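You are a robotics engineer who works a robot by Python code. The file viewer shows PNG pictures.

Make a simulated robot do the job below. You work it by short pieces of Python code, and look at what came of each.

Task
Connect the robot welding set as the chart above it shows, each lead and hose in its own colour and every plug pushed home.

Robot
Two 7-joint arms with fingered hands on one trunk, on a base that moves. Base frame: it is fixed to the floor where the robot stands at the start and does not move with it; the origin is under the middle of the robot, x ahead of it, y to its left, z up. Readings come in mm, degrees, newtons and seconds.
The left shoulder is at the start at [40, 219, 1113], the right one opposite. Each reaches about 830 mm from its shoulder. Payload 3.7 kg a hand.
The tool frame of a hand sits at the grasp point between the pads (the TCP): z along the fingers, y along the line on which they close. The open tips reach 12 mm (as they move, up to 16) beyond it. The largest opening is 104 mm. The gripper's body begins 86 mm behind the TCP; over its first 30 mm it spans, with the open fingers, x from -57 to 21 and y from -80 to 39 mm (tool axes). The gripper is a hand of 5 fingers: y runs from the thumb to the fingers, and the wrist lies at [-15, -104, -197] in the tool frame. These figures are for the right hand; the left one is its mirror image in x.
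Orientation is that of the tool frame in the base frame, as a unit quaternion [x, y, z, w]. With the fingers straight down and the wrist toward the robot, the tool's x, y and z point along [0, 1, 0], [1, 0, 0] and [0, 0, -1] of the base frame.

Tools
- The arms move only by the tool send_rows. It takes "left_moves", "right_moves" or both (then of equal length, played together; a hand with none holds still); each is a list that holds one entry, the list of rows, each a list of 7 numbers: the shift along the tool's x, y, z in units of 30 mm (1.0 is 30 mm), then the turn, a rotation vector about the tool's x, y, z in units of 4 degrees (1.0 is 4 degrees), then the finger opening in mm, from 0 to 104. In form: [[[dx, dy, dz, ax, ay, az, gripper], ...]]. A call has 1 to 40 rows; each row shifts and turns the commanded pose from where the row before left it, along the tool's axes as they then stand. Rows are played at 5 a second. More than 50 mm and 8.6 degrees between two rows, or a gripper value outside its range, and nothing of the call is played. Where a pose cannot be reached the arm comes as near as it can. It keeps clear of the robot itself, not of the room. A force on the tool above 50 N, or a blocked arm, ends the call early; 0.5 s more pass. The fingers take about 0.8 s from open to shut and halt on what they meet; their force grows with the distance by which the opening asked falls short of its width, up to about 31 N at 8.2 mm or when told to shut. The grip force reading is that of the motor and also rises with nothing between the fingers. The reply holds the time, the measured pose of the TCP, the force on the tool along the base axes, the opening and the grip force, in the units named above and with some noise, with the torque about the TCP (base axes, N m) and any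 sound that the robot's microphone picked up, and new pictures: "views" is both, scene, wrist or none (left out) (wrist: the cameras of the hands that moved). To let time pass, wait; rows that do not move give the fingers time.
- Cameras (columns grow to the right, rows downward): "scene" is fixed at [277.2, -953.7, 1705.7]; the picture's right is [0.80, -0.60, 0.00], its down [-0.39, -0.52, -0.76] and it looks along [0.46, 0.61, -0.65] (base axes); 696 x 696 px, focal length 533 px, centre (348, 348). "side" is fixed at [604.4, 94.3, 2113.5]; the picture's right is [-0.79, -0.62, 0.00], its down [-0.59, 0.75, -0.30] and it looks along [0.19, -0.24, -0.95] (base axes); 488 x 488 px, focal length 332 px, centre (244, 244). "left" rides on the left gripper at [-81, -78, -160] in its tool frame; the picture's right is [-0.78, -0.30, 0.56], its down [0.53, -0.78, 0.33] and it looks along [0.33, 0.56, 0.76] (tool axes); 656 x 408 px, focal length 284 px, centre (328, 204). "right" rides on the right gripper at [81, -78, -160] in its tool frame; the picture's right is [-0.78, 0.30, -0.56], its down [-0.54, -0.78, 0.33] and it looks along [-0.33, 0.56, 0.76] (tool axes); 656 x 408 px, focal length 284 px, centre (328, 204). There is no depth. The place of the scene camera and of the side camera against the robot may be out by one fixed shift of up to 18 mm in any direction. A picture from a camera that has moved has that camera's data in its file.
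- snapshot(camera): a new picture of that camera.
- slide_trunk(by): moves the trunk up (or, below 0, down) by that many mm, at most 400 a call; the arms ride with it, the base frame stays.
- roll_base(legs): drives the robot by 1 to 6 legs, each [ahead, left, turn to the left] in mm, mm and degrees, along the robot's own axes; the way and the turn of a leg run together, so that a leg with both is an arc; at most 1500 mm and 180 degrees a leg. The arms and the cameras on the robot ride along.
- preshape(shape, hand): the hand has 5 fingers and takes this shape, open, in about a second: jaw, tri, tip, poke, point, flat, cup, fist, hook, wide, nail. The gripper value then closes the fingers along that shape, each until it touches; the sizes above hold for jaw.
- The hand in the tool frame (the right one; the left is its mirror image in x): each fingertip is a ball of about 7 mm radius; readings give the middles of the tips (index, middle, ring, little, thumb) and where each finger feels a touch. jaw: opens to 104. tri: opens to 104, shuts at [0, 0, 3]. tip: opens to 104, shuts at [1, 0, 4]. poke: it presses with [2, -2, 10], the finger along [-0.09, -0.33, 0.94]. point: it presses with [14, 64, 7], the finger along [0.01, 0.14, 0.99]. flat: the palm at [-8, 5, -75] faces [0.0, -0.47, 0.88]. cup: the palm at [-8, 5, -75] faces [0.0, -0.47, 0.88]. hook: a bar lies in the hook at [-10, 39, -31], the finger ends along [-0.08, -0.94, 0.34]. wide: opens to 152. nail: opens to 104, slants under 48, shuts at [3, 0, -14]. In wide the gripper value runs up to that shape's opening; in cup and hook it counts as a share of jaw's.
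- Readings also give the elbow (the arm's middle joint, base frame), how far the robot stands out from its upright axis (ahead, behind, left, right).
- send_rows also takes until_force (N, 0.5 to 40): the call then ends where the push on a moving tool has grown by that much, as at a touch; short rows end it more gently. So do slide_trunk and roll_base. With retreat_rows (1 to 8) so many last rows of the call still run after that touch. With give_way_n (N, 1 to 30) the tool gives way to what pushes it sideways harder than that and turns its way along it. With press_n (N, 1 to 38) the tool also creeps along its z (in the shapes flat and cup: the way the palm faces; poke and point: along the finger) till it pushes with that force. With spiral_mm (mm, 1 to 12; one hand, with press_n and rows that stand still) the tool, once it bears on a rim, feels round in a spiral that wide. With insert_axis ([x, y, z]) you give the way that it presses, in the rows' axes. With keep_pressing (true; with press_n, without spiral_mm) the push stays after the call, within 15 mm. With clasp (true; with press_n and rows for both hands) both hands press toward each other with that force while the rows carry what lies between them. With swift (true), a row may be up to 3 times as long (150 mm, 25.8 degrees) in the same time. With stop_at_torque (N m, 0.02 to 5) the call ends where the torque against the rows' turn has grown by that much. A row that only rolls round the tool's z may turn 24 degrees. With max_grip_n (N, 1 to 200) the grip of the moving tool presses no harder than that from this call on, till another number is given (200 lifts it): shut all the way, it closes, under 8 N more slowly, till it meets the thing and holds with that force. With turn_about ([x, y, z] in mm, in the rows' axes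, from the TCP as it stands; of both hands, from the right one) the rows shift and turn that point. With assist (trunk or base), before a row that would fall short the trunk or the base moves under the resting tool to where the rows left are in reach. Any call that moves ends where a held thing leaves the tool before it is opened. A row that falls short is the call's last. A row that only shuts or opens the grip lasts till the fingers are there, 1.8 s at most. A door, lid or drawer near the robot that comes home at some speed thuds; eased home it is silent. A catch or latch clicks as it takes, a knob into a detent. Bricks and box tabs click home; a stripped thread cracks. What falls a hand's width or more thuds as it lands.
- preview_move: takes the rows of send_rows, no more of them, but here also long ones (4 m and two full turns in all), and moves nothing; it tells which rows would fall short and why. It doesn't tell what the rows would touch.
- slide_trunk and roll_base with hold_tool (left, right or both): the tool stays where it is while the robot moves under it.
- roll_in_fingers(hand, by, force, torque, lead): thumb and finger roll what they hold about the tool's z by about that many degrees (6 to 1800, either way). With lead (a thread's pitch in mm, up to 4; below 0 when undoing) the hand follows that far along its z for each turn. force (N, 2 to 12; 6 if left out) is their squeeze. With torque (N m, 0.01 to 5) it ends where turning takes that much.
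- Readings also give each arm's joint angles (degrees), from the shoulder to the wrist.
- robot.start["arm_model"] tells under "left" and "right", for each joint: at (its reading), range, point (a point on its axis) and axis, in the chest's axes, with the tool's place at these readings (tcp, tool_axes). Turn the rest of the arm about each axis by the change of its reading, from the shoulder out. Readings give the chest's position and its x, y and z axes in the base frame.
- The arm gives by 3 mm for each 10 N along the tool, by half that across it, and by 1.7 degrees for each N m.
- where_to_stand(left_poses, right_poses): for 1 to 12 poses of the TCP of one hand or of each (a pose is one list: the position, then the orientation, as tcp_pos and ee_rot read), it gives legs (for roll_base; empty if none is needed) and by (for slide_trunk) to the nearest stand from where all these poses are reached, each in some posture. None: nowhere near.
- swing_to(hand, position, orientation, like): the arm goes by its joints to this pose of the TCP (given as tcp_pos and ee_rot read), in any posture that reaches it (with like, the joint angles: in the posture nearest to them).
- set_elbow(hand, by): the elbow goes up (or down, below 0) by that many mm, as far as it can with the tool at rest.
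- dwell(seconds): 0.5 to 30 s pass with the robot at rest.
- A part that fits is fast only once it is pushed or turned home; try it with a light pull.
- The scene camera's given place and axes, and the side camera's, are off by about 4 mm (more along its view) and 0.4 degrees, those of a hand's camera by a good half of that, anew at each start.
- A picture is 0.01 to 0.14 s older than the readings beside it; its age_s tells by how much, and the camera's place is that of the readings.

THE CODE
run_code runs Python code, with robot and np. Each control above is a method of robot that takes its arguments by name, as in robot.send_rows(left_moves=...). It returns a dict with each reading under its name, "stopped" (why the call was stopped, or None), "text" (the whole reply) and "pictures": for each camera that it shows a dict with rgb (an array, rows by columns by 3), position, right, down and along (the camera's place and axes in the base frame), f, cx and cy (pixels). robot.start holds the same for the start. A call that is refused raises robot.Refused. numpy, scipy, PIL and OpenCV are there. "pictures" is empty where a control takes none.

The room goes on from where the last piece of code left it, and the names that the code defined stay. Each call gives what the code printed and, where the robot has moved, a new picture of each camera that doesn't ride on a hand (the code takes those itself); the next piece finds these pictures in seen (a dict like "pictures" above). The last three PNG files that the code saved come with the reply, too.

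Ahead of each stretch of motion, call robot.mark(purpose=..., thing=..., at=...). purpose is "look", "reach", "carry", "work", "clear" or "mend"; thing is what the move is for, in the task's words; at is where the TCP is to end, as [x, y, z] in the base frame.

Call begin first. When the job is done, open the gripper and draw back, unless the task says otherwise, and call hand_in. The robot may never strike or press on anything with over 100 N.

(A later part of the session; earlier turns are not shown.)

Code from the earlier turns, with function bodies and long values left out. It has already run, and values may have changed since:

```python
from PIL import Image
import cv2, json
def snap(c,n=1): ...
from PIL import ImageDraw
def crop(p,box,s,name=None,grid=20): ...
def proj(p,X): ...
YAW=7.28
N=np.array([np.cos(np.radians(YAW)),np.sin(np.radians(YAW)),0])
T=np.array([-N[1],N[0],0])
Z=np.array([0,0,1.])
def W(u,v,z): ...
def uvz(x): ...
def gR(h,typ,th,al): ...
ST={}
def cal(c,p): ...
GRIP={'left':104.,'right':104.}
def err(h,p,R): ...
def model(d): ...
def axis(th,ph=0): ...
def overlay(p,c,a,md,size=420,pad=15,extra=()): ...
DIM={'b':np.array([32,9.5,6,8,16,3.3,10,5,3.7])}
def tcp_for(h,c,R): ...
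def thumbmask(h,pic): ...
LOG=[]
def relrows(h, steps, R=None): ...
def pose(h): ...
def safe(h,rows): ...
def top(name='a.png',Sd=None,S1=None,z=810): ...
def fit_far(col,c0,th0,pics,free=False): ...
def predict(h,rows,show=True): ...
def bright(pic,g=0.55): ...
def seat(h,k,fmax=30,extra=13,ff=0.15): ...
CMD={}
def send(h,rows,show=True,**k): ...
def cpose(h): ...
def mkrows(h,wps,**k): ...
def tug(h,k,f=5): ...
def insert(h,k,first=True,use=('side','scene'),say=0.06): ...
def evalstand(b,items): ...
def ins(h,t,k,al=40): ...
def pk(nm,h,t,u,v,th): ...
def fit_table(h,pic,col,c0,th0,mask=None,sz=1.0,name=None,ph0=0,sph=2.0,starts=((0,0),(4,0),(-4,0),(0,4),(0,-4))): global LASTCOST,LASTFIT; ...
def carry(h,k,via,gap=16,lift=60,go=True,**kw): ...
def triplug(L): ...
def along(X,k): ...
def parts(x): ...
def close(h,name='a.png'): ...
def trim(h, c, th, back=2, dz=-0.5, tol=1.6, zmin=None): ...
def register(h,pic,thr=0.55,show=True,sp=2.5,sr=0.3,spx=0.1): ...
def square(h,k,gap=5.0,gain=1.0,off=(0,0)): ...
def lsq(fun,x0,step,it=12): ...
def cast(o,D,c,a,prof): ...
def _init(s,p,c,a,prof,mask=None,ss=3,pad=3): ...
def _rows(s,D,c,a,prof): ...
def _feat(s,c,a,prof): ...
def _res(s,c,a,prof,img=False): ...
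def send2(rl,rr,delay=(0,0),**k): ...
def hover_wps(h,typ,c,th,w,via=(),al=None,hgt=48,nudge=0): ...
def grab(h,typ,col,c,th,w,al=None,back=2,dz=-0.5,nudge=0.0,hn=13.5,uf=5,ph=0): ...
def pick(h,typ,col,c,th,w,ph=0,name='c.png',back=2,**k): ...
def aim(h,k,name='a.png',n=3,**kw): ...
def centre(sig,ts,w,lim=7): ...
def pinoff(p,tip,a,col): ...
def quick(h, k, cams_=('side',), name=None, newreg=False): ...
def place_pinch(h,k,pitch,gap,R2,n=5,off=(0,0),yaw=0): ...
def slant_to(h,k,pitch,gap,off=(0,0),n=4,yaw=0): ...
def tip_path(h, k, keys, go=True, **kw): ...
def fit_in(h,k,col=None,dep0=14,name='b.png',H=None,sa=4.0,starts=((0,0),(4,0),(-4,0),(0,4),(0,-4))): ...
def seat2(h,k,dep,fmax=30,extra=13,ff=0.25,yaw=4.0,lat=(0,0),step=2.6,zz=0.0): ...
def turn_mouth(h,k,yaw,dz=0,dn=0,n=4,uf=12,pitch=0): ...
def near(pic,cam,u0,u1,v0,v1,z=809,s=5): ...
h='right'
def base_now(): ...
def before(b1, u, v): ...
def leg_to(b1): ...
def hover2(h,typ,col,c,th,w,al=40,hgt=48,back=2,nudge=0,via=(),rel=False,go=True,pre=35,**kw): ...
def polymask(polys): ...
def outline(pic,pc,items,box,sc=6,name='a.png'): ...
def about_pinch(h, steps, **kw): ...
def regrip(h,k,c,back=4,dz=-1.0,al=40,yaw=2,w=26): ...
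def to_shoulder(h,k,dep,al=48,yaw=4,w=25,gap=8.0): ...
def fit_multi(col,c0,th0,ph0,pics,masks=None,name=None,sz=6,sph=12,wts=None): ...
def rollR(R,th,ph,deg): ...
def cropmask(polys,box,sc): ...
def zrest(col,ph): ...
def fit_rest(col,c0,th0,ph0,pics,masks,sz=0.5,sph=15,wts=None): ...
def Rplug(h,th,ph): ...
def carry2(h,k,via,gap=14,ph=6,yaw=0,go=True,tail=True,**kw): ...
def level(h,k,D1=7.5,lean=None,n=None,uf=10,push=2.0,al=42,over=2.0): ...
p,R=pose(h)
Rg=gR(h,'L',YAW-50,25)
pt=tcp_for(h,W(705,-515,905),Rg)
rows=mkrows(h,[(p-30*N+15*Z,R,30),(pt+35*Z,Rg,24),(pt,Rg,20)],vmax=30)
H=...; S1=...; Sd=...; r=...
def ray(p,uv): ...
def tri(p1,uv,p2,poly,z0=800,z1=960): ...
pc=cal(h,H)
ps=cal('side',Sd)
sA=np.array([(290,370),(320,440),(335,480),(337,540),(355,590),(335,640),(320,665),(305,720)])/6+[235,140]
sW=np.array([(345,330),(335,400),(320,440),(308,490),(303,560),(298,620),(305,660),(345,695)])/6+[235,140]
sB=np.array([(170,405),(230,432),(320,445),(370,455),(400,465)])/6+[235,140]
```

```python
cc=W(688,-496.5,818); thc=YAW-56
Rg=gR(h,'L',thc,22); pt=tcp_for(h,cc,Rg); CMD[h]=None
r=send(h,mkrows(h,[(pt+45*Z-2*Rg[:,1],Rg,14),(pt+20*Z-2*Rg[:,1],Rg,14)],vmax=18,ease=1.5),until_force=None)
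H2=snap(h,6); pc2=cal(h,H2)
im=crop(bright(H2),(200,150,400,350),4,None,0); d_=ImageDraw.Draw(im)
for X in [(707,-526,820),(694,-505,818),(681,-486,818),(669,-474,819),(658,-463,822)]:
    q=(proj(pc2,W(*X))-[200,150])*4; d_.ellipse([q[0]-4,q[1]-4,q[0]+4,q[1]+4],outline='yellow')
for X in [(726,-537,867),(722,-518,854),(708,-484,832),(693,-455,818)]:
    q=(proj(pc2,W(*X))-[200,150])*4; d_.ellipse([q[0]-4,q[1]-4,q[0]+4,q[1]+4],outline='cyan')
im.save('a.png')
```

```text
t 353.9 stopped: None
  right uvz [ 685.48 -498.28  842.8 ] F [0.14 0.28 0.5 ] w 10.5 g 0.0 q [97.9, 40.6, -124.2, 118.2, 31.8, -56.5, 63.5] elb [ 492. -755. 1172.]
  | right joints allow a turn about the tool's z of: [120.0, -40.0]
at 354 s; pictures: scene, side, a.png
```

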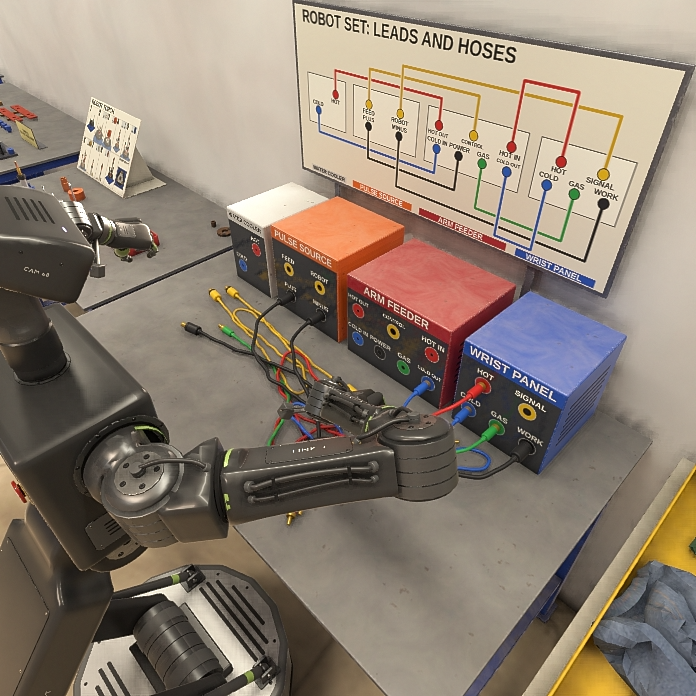

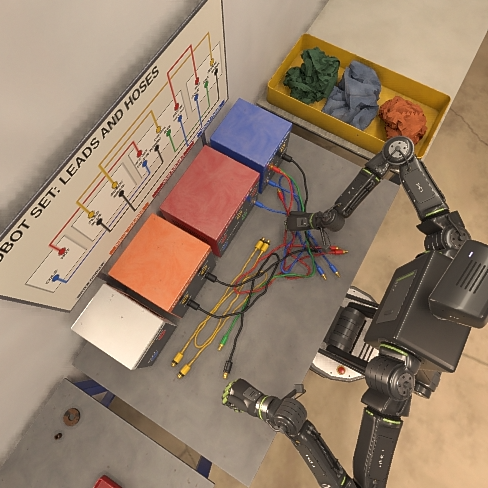

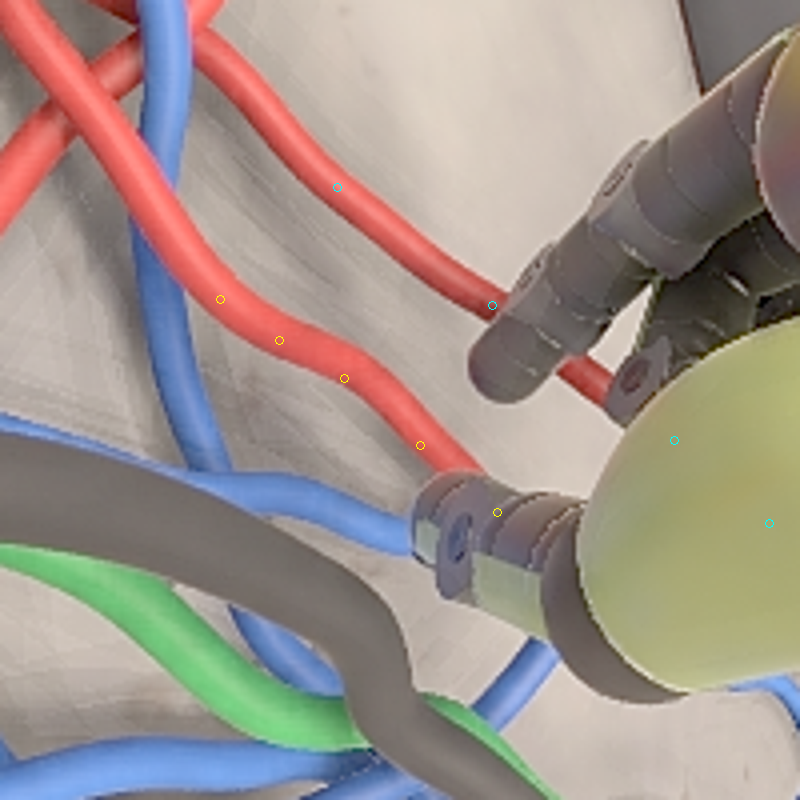

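```python
poly=np.array([(150,205),(185,255),(222,295),(280,334),(345,362),(385,396),(425,438),(460,471)])/4+[200,150]
pts=[tri(pc,np.array(q)/2,pc2,poly)[0] for q in [(440,497),(420,476),(400,458),(365,435)]]; print(pts)
def tri_x(p1,uv,p2,poly):
    o,d=ray(p1,uv); ts=np.linspace(40,400,3000); X=o+ts[:,None]*d; q=proj(p2,X); P=np.array(poly,float)
    PP=np.concatenate([np.linspace(P[i],P[i+1],30) for i in range(len(P)-1)]); D=np.linalg.norm(q[:,None]-PP[None],axis=2).min(1); return X[D.argmin()]
A_=tri_x(pc,np.array((440,497))/2,pc2,poly); B_=tri_x(pc,np.array((400,458))/2,pc2,poly); cc=(A_+B_)/2; print(uvz(cc))
```

```text
[array([ 683., -502.,  833.]), array([ 677., -492.,  833.]), array([ 668., -483.,  838.]), array([ 651., -471.,  852.])]
[ 675.82 -492.26  835.26]
at 354 s; pictures: none, as the robot has not moved
```

```python
D_=np.array(Image.open('d.png').convert('RGB')).astype(float); print(D_.shape)
red=np.clip(D_[...,0]-0.5*(D_[...,1]+D_[...,2])-25,0,None)
sA2=[]
for y_ in range(490,600,10):
    xs=np.arange(322,372); w_=red[y_-3:y_+4,xs].mean(0); w_=np.clip(w_-0.4*w_.max(),0,None); sA2.append(((xs+0.5)@w_/w_.sum(),y_+0.5))
print(np.round(sA2,1).tolist())
def centreline(img,pts,half=12):
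    I=img.astype(float); rd=np.clip(I[...,0]-0.5*(I[...,1]+I[...,2]),0,None); out=[]
    P=np.array(pts,float)
    for i in range(1,len(P)-1):
        t=P[i+1]-P[i-1]; t/=np.linalg.norm(t); n=np.array([-t[1],t[0]]); s=np.arange(-half,half,0.1); Q=P[i]+s[:,None]*n
        v=cv2.remap(rd.astype(np.float32),(Q[:,0]-0.5).astype(np.float32)[None],(Q[:,1]-0.5).astype(np.float32)[None],cv2.INTER_LINEAR)[0]; m=v>0.5*(np.percentile(v,85)+np.percentile(v,10))
        out.append((*(P[i]+s[m].mean()*n),m.sum()*0.1))
    return np.array(out)
c1_=centreline(H['rgb'],np.array([(480,535),(440,497),(420,476),(400,458),(365,435),(330,410)])/2); c2_=centreline(H2['rgb'],poly)
sA3=np.array(sA2)/6+[235,140]
for pcx,cs in ((pc,c1_),(pc2,c2_)):
    for x_,y_,w_ in cs:
        X=tri_x(pcx,(x_,y_),ps,sA3); dep=(X-pcx['position'])@pcx['along']; print(uvz(X),'width px %.1f -> dia %.2f'%(w_,w_*dep/284))
```

```text
(1020, 780, 3)
[[335.2, 490.5], [335.8, 500.5], [336.6, 510.5], [336.9, 520.5], [337.5, 530.5], [339.2, 540.5], [342.4, 550.5], [346.4, 560.5], [349.3, 570.5], [351.8, 580.5], [352.9, 590.5]]
[ 692.75 -503.58  821.48] width px 8.7 -> dia 6.82
[ 686.41 -492.86  821.87] width px 8.8 -> dia 6.69
[ 678.99 -483.69  823.28] width px 9.0 -> dia 6.59
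[ 667.68 -473.25  822.56] width px 9.6 -> dia 6.68
[ 655.43 -454.54  821.55] width px 11.2 -> dia 6.60
[ 658.46 -462.18  822.49] width px 10.7 -> dia 6.43
[ 666.44 -471.86  822.73] width px 10.2 -> dia 6.42
[ 676.74 -481.32  823.69] width px 9.7 -> dia 6.42
[ 684.95 -490.7   822.73] width px 9.1 -> dia 6.30
[ 692.13 -502.27  822.  ] width px 8.9 -> dia 6.42
at 354 s; pictures: none, as the robot has not moved
```

```python
cc=W(688.3,-496.3,821.8); pt=tcp_for(h,cc,Rg); CMD[h]=None
r=send(h,mkrows(h,[(pt+8*Z-1*Rg[:,1],Rg,14),(pt,Rg,14)],vmax=5,ease=1),until_force=5); err(h,pt,Rg)
p,R=pose(h); e=pt-p
rows=(relrows(h,[e]) if np.linalg.norm(e)>1.8 else [])+[[0,0,0,0,0,0,2.]]
r=send(h,rows); print(np.array(ST[h+'_fingertips'])[[0,4]])
H=snap(h,4); crop(bright(H),(200,150,400,350),4,'a.png',0)
```

```text
t 355.3 stopped: None
  right uvz [ 687.26 -496.19  825.6 ] F [-0.24 -0.27  0.5 ] w 10.6 g 0.2 q [94.8, 39.7, -124.1, 116.1, 29.0, -56.1, 64.6] elb [ 496. -752. 1161.]
  | right joints allow a turn about the tool's z of: [120.0, -40.0]
  err uvz [-0.14 -1.19  0.05] rot [ 0.19  0.01 -0.05]
t 356.4 stopped: None
  right uvz [ 686.81 -495.83  825.8 ] F [-0.5   1.58  1.3 ] w 0.3 g 31.6 q [94.9, 39.6, -124.1, 116.2, 29.1, -56.1, 64.6] elb [ 497. -752. 1160.]
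  | left_mean force: [0.13, 0.05, 0.04]
  | right_mean force: [-0.31, 0.09, 0.8]
  | right joints allow a turn about the tool's z of: [120.0, -40.0]
[[  0.9   7.8   5. ]
 [  0.1 -10.2   5.3]]
at 356 s; pictures: scene, side, a.png
```

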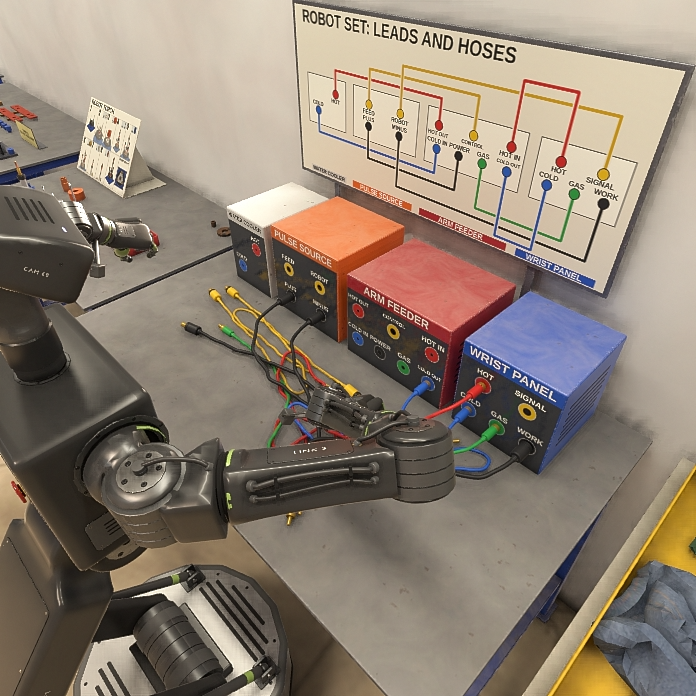

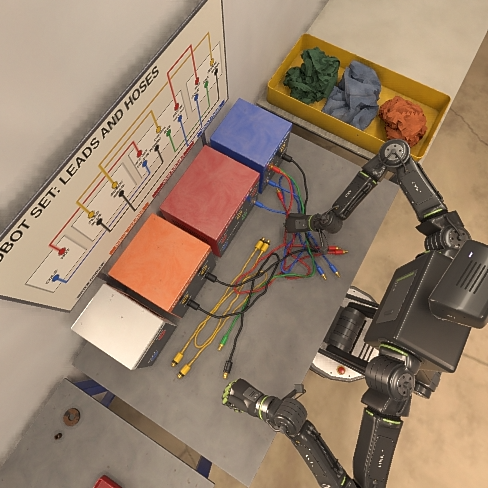

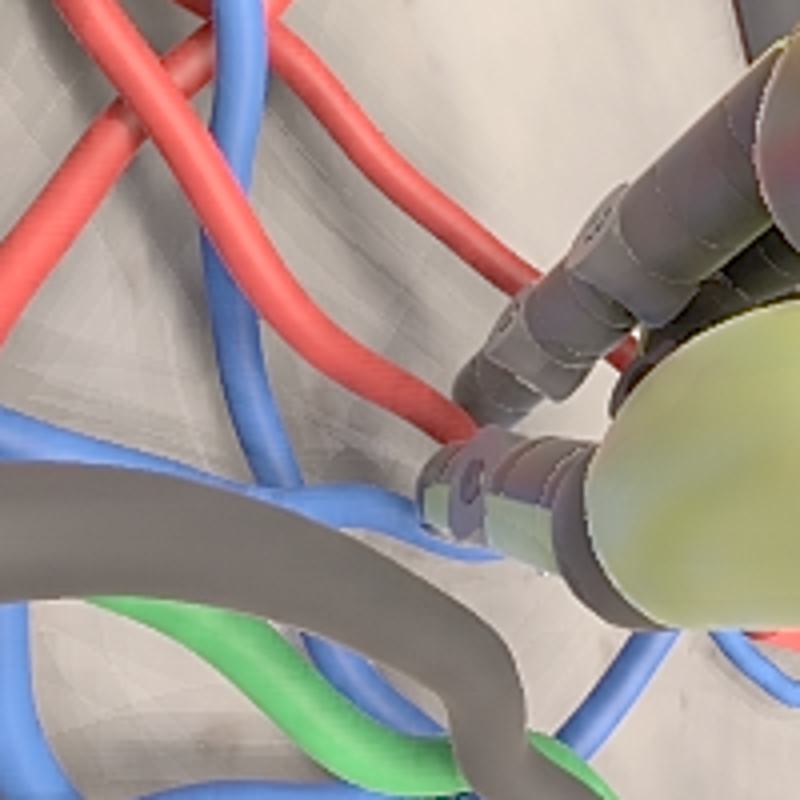

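```python
robot.mark(purpose="mend",thing="draw the red plug out from under the blue hose",at=list(W(590,-470,950)))
def Pw(h,u,v,z,th,al,g,typ='L'):
    Rg=gR(h,typ,YAW+th,al); return (tcp_for(h,W(u,v,z),Rg),Rg,g)
CMD[h]=None
rows=mkrows(h,[Pw(h,668,-470,858,-56,22,2),Pw(h,628,-452,915,-58,22,2),Pw(h,590,-470,950,-65,22,2)],vmax=22); predict(h,rows)
if safe(h,rows):
    r=send(h,rows); print(np.array(ST[h+'_fingertips'])[[0,4]])
    H=snap(h,4); Image.fromarray(H['rgb']).resize((1312,816),Image.LANCZOS).save('h.png'); Sd,S1=top('top.png')
```

```text
predicted q [ 111.   37. -114.  139.   51.  -82.   76.] e 0.0 elbow [ 490. -736. 1238.] lowest 1164
t 358.9 stopped: None
  right uvz [ 589.64 -468.9   951.9 ] F [ 0.51 -0.77 -1.5 ] w 0.3 g 31.0 q [110.6, 36.0, -113.4, 139.5, 51.2, -83.2, 77.2] elb [ 492. -732. 1236.]
  | right joints allow a turn about the tool's z of: [90.0, -240.0]
[[ 0.9  7.8  5. ]
 [-1.4 -9.6  4.2]]
at 359 s; pictures: scene, side, h.png, top.png
```

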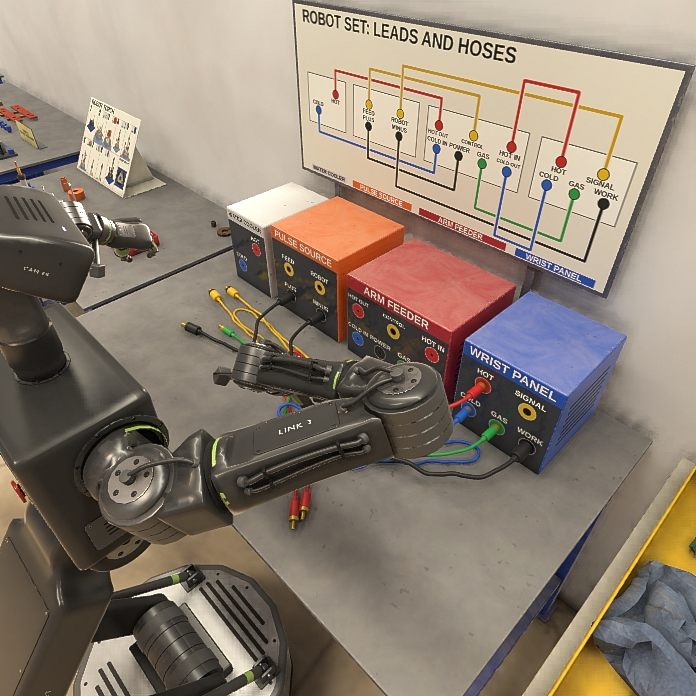

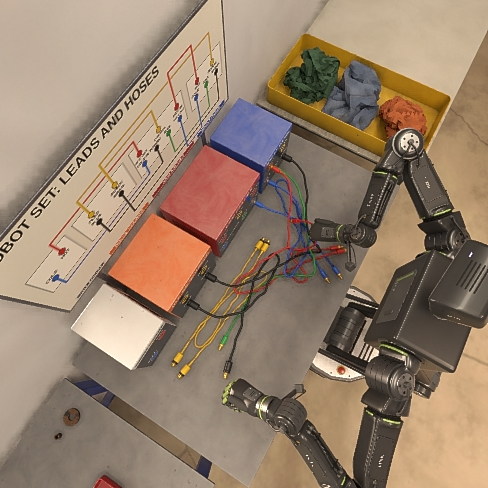

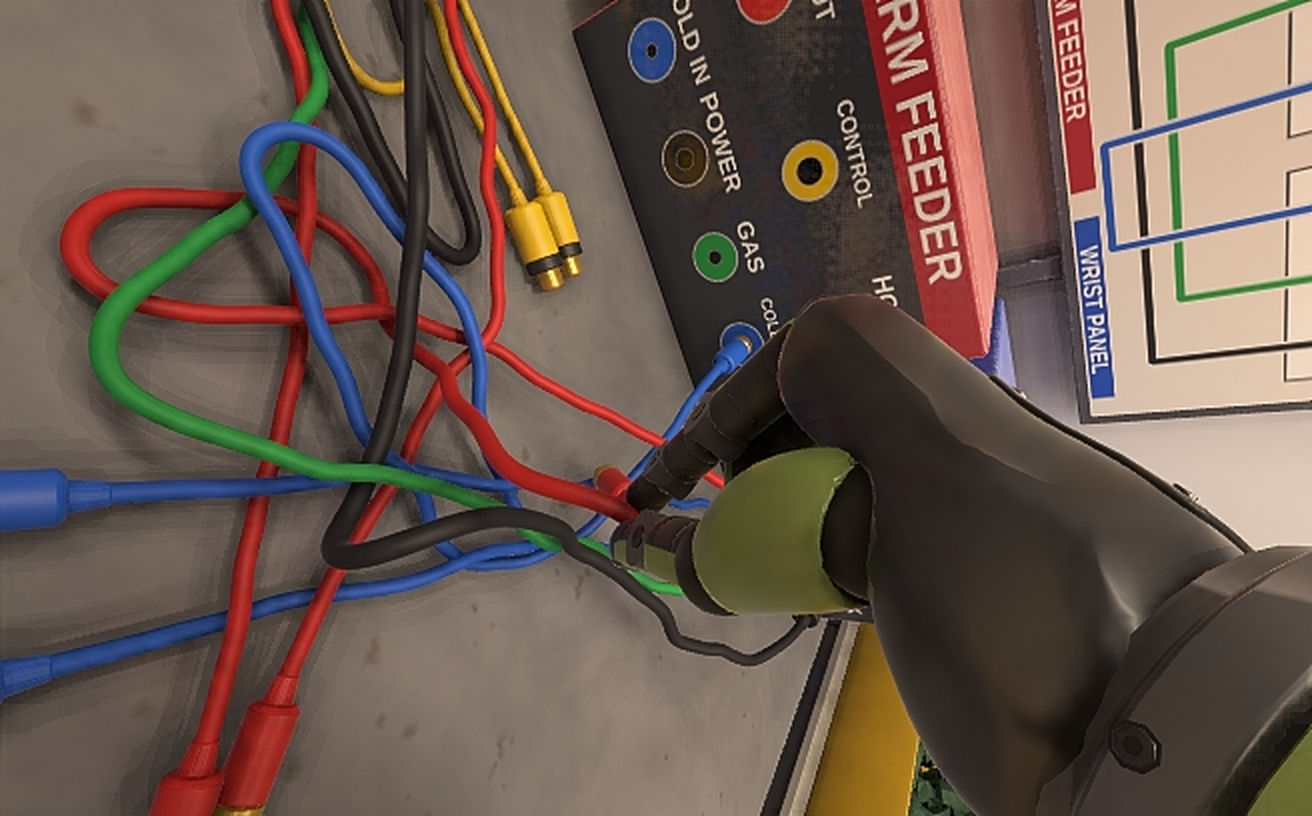

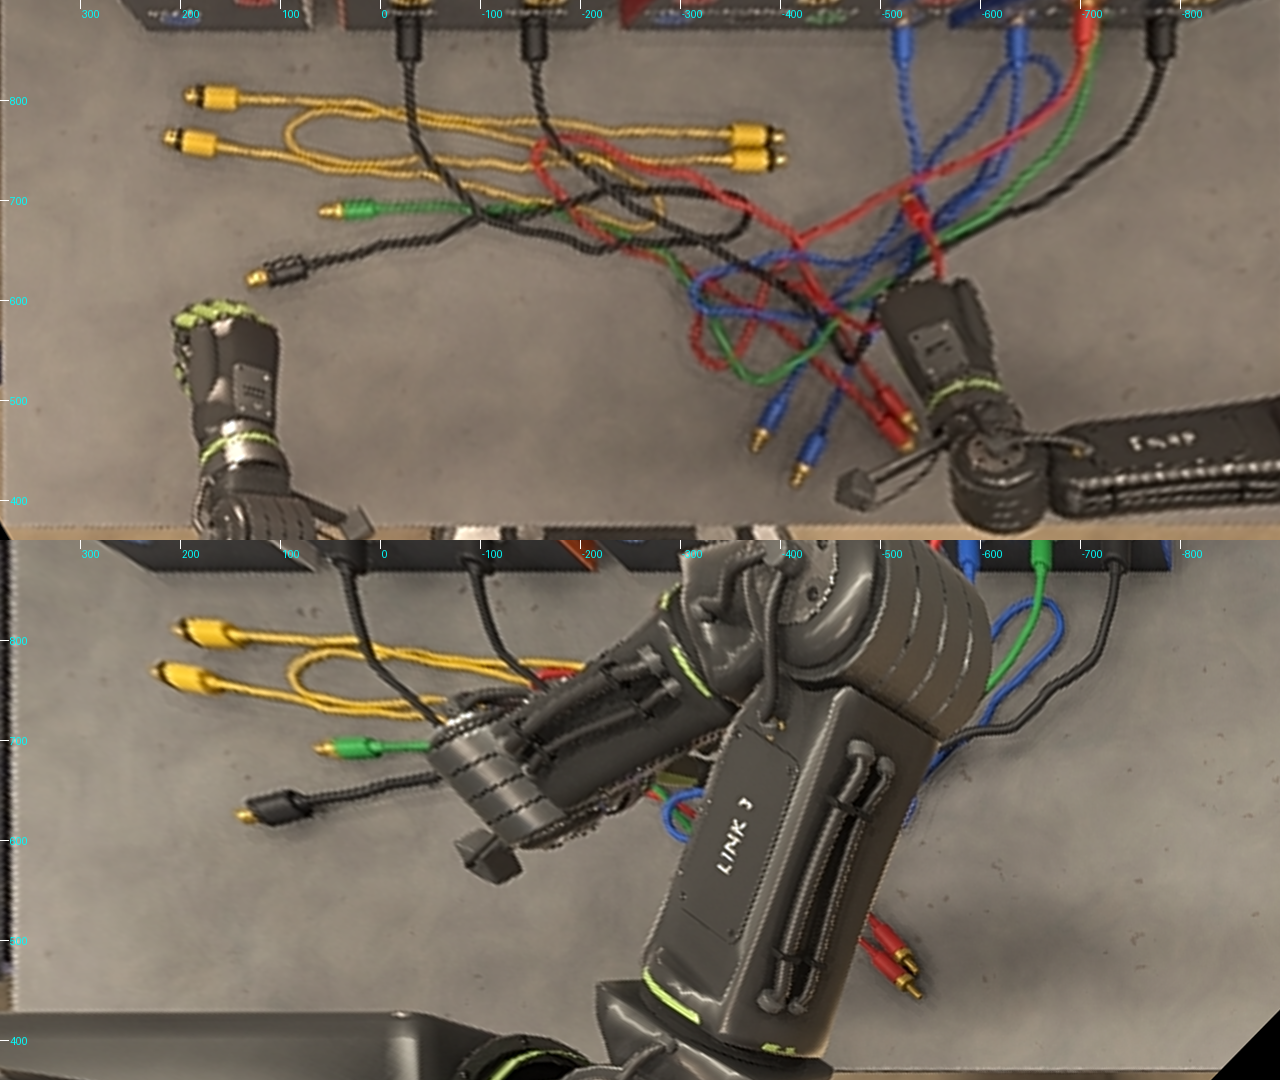

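```python
robot.mark(purpose="carry",thing="red plug to the clear bench",at=list(W(580,-550,855)))
rows=mkrows(h,[Pw(h,575,-520,965,-100,20,2),Pw(h,560,-585,950,-135,15,2)],vmax=25); predict(h,rows)
if safe(h,rows):
    r=send(h,rows)
    H=snap(h,4); Image.fromarray(H['rgb']).resize((1312,816),Image.LANCZOS).save('h.png'); Sd,S1=top('top.png')
```

```text
predicted q [ 108.   44. -111.  133.   74. -109.  125.] e 0.0 elbow [ 472. -765. 1222.] lowest 1222
t 361.8 stopped: None
  right uvz [ 561.22 -584.83  953.1 ] F [ 0.36  0.46 -0.4 ] w 0.3 g 30.9 q [115.8, 41.7, -118.8, 132.6, 77.7, -103.5, 126.3] elb [ 470. -756. 1249.]
  | right joints allow a turn about the tool's z of: [70.0, -280.0]
at 363 s; pictures: scene, side, h.png, top.png
```

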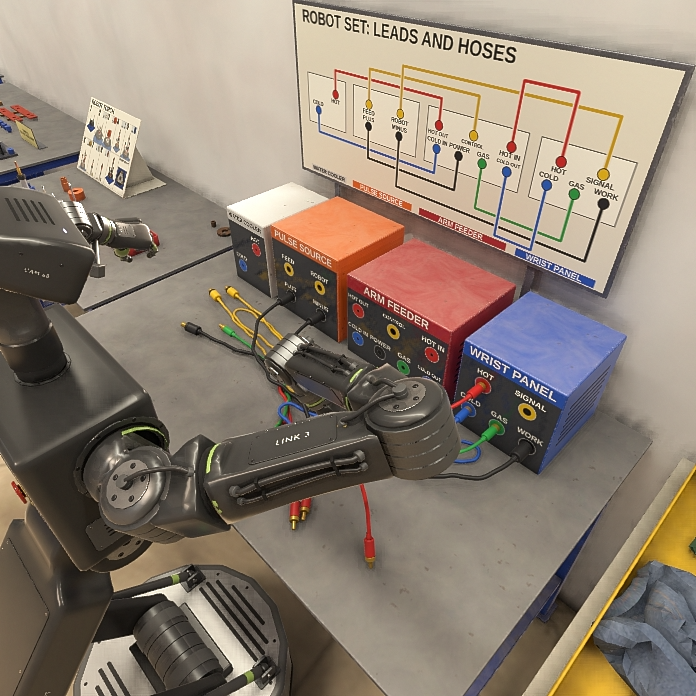

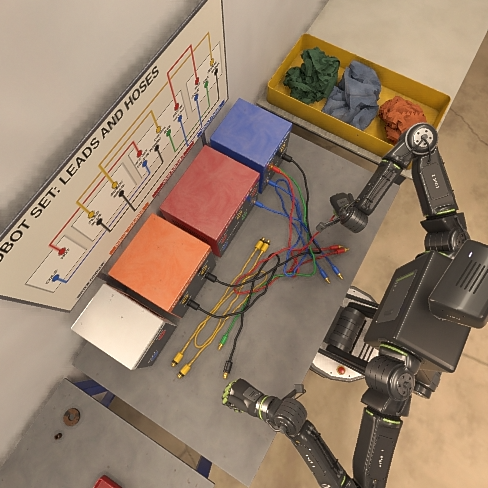

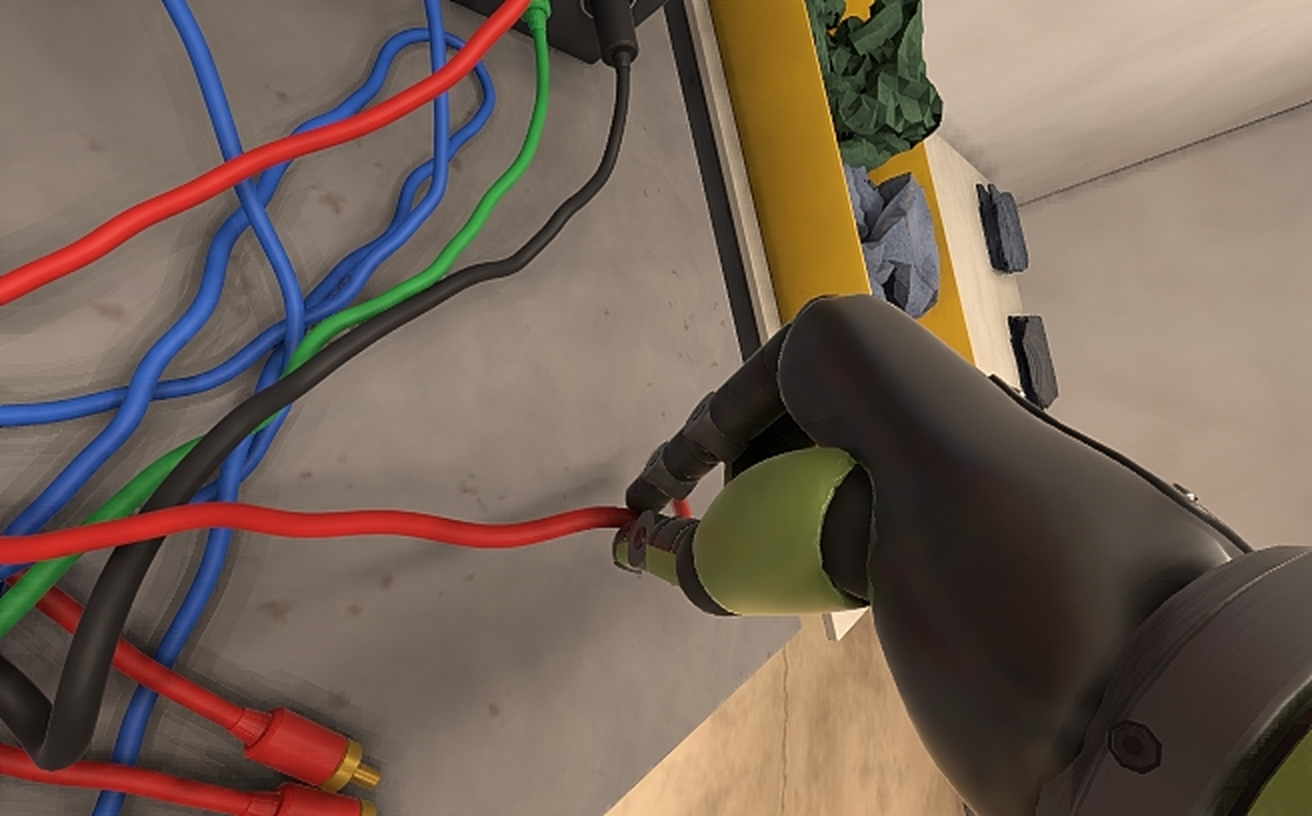

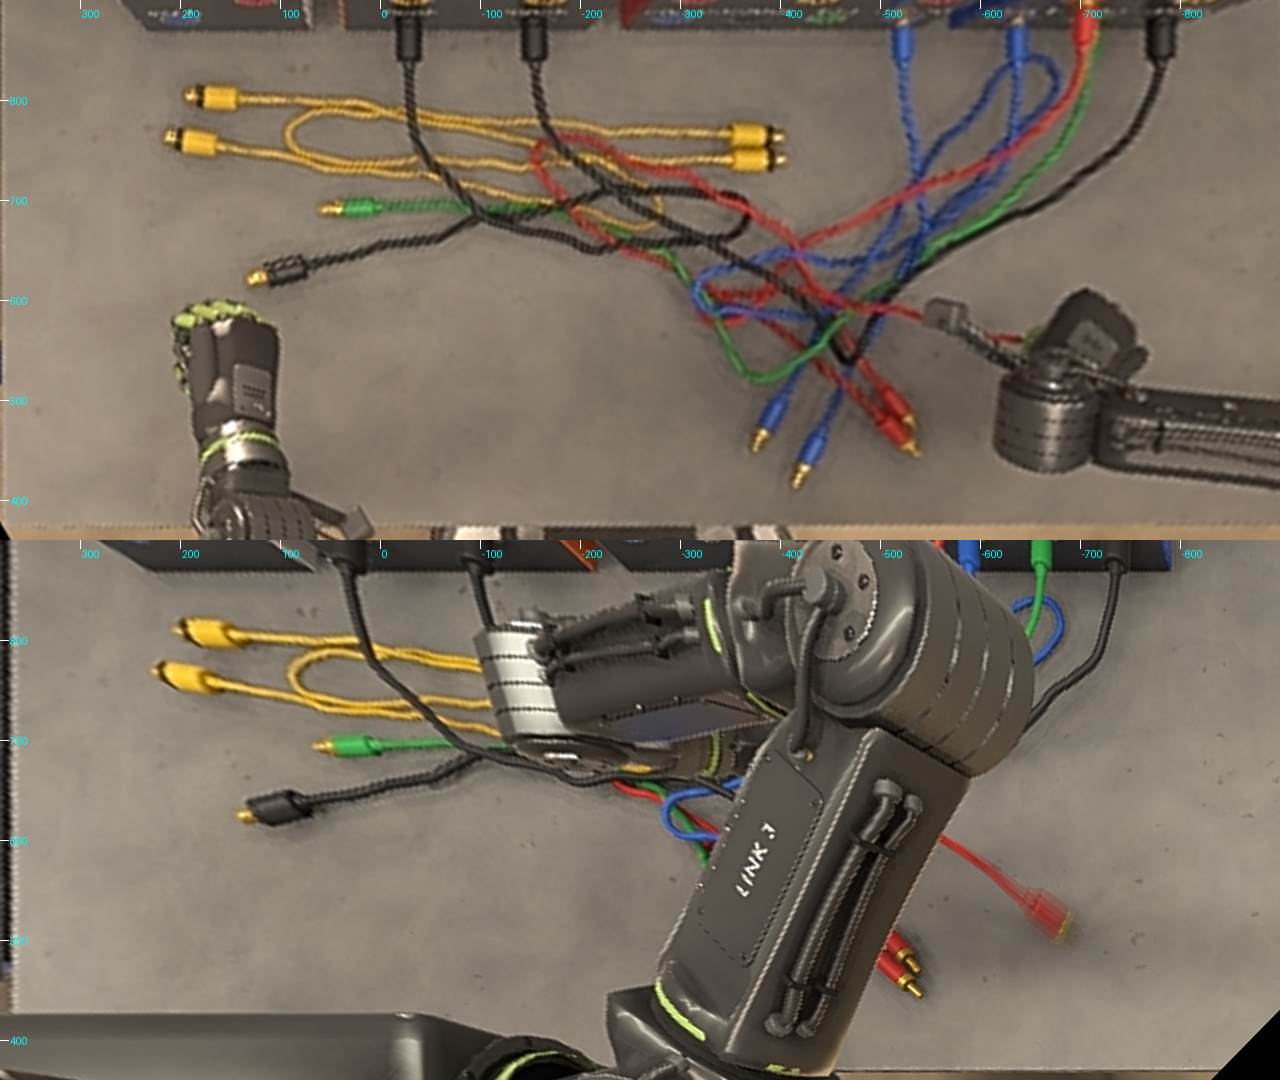

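```python
rows=mkrows(h,[Pw(h,568,-630,935,-100,22,2),Pw(h,574,-622,870,-92,25,2),Pw(h,577,-612,816,-92,25,2)],vmax=22); predict(h,rows)
if safe(h,rows):
    r=send(h,rows)
    H=snap(h,4); Image.fromarray(H['rgb']).resize((1312,816),Image.LANCZOS).save('h.png'); Sd,S1=top('top.png')
```

```text
predicted q [  99.   47. -138.  134.   29.  -85.   98.] e 0.0 elbow [ 469. -778. 1173.] lowest 1173
t 369.0 stopped: None
  right uvz [ 578.94 -609.47  816.  ] F [-0.05 -1.2   0.5 ] w 0.3 g 30.9 q [89.0, 51.2, -126.0, 133.6, 25.4, -90.3, 91.2] elb [ 451. -800. 1134.]
  | right joints allow a turn about the tool's z of: [80.0, -260.0]
at 369 s; pictures: scene, side, h.png, top.png
```

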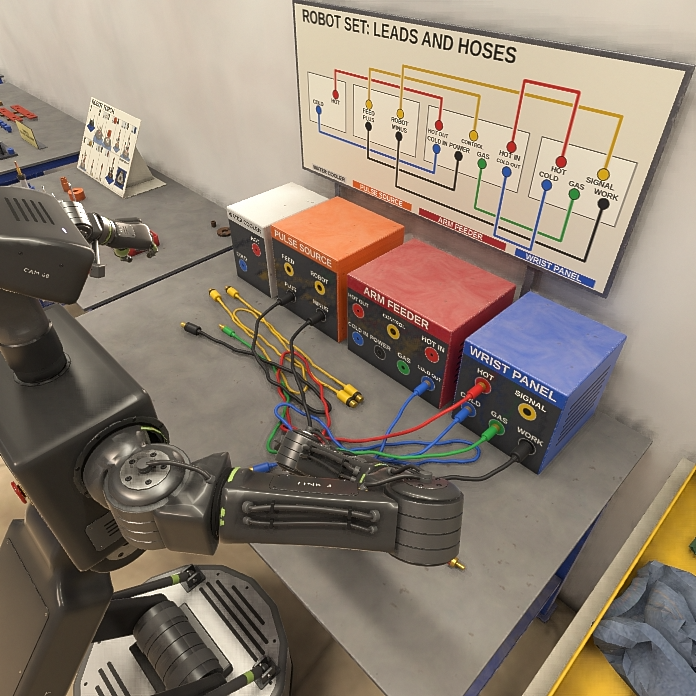

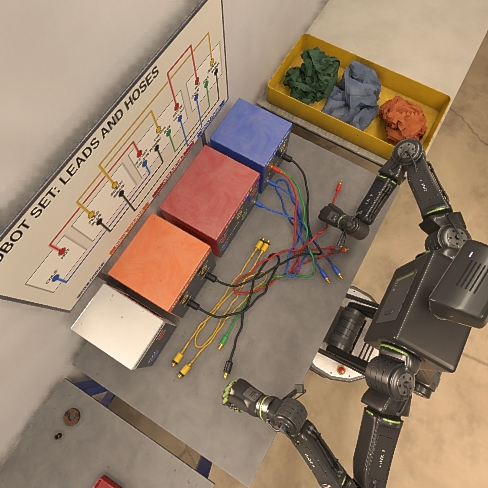

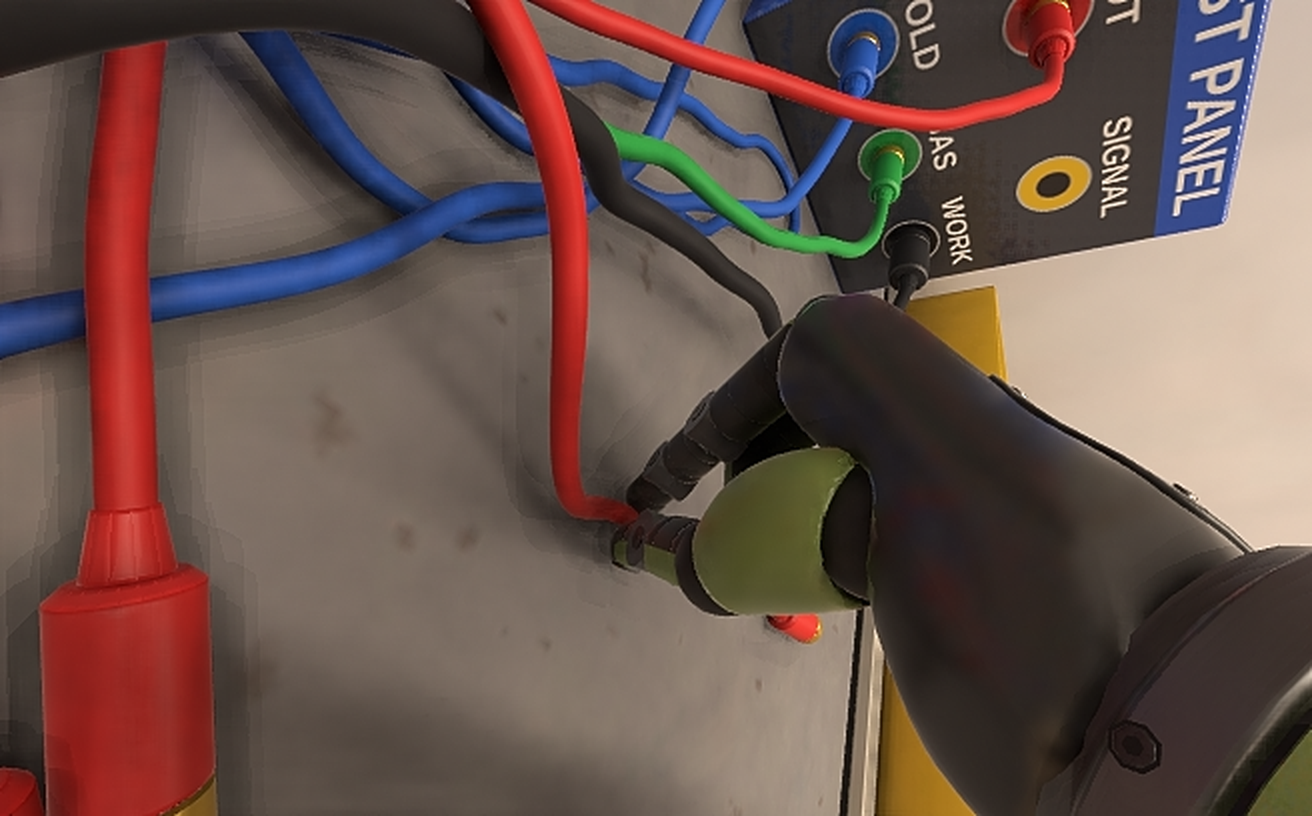

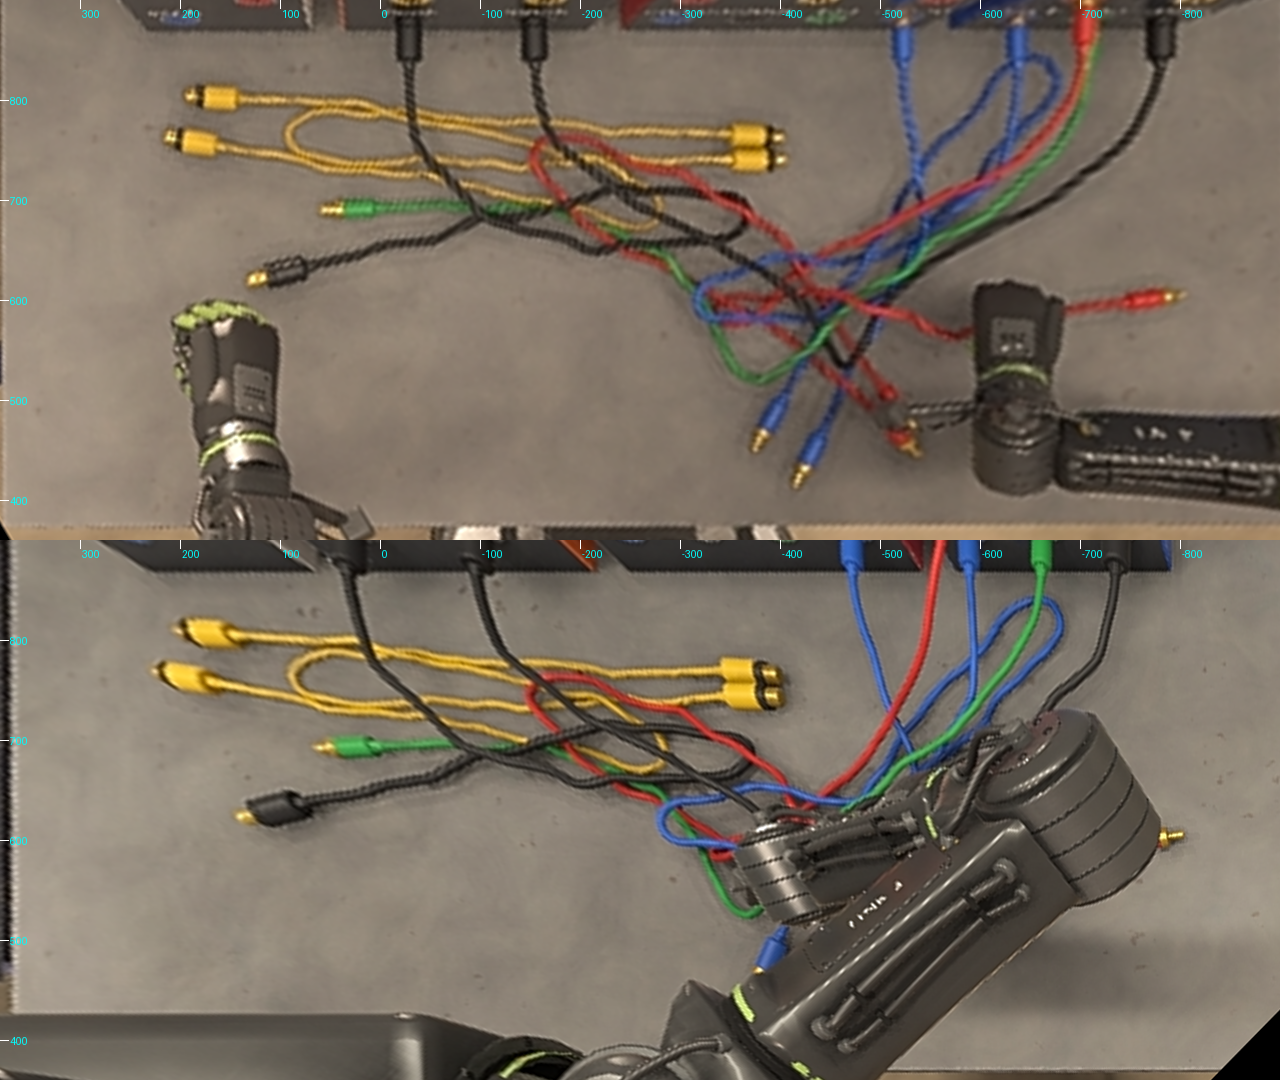

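```python
c2,th2=fit_far('r',W(602,-765,809),YAW-83,[cal('side',Sd)])
AL2=44
Rg=gR(h,'L',th2,AL2); pt=tcp_for(h,c2-7*axis(th2),Rg); p,R=pose(h); CMD[h]=None; GRIP[h]=28
rows=[[0,0,0,0,0,0,28.]]+mkrows(h,[(p+45*Z-10*T,R,28),(pt+62*Z+25*T,Rg,28),(pt+46*Z,Rg,28)],vmax=30); predict(h,rows)
if safe(h,rows):
    robot.mark(purpose="reach",thing="red plug",at=list(pt))
    r=send(h,rows); H=snap(h,5); LOG.append(('above r',H,dict(ST)))
    c2,th2=fit_far('r',c2,th2,[cal('side',snap('side',6))]) if False else (c2,th2)
    c2,th2=fit_table(h,H,'r',c2,th2,name='a.png')
```

```text
far: c [ 691.62 -681.28  809.34] uv [ 599.72 -763.43  809.34] th -73.4 cost 0.90
  predicted q [ 103.   75. -138.  132.   10.  -77.   58.] e 0.0 elbow [ 337. -860. 1157.] lowest 1135
t 372.1 stopped: None
  right uvz [ 596.43 -755.07  857.4 ] F [ 0.54  1.04 -0.1 ] w 28.0 g 0.2 q [89.3, 77.3, -123.4, 132.1, 9.4, -79.2, 54.3] elb [ 328. -863. 1141.]
  | right joints allow a turn about the tool's z of: [40.0, -240.0]
  table: c [ 701.56 -695.59  809.39] uv [ 607.76 -778.89  809.39] th -110.4 pitch -0.5 cost 2.17
at 372 s; pictures: scene, side, a.png
```

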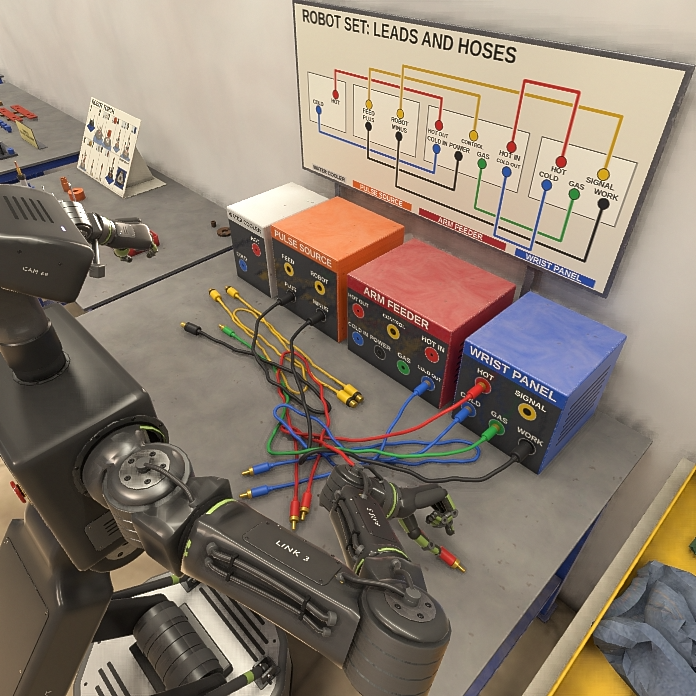

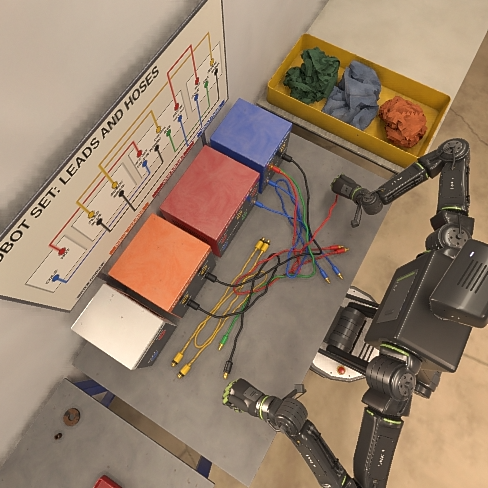

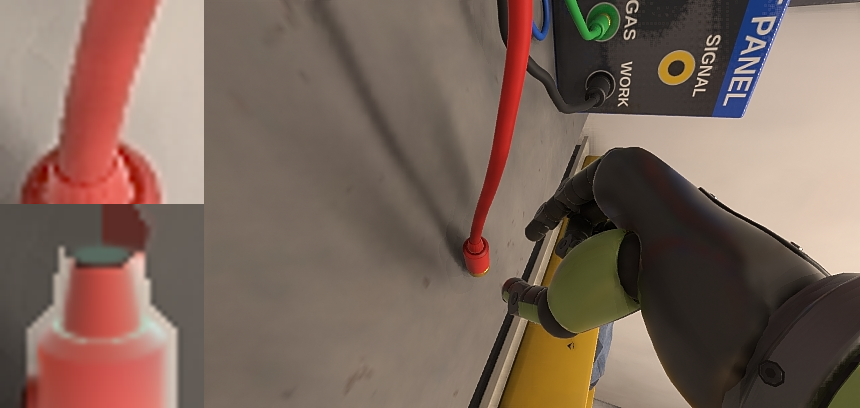

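```python
S1=snap('scene',10); pc=cal(h,H); pS=cal('scene',S1)
crop(S1,(400,500,500,600),7,'c.png',0)
def tri2(p1,uv1,p2,uv2):
    o1,d1=ray(p1,uv1); o2,d2=ray(p2,uv2); t=np.linalg.lstsq(np.array([d1,-d2]).T,o2-o1,rcond=None)[0]; A,B=o1+t[0]*d1,o2+t[1]*d2; return (A+B)/2,np.linalg.norm(A-B)
X,gap=tri2(pc,(274,259),pS,(448,559)); print(uvz(X),gap)
out=[fit_rest('r',X,YAW+t_,ph,[pc,pS],[thumbmask(h,H),None],wts=[1,1.5],sph=30) for t_,ph in ((-100,-15),(-110,-22),(-90,-10))]
c2,th2,ph2,_=min(out,key=lambda o:o[3])
Image.fromarray(np.hstack([overlay(q_,c2,axis(th2,ph2),model(DIM['r']),size=400,pad=16) for q_ in (pc,pS)])).save('a.png')
```

```text
[ 597.73 -774.54  814.93] 1.68017623871119
  rest: uvz [ 598.13 -769.18  816.02] th rel -80.2 pitch -17.1 cost 1.84
  rest: uvz [ 597.85 -769.12  817.52] th rel -79.2 pitch -21.0 cost 2.20
  rest: uvz [ 598.16 -769.21  815.92] th rel -80.2 pitch -17.3 cost 1.84
at 372 s; pictures: c.png, a.png
```

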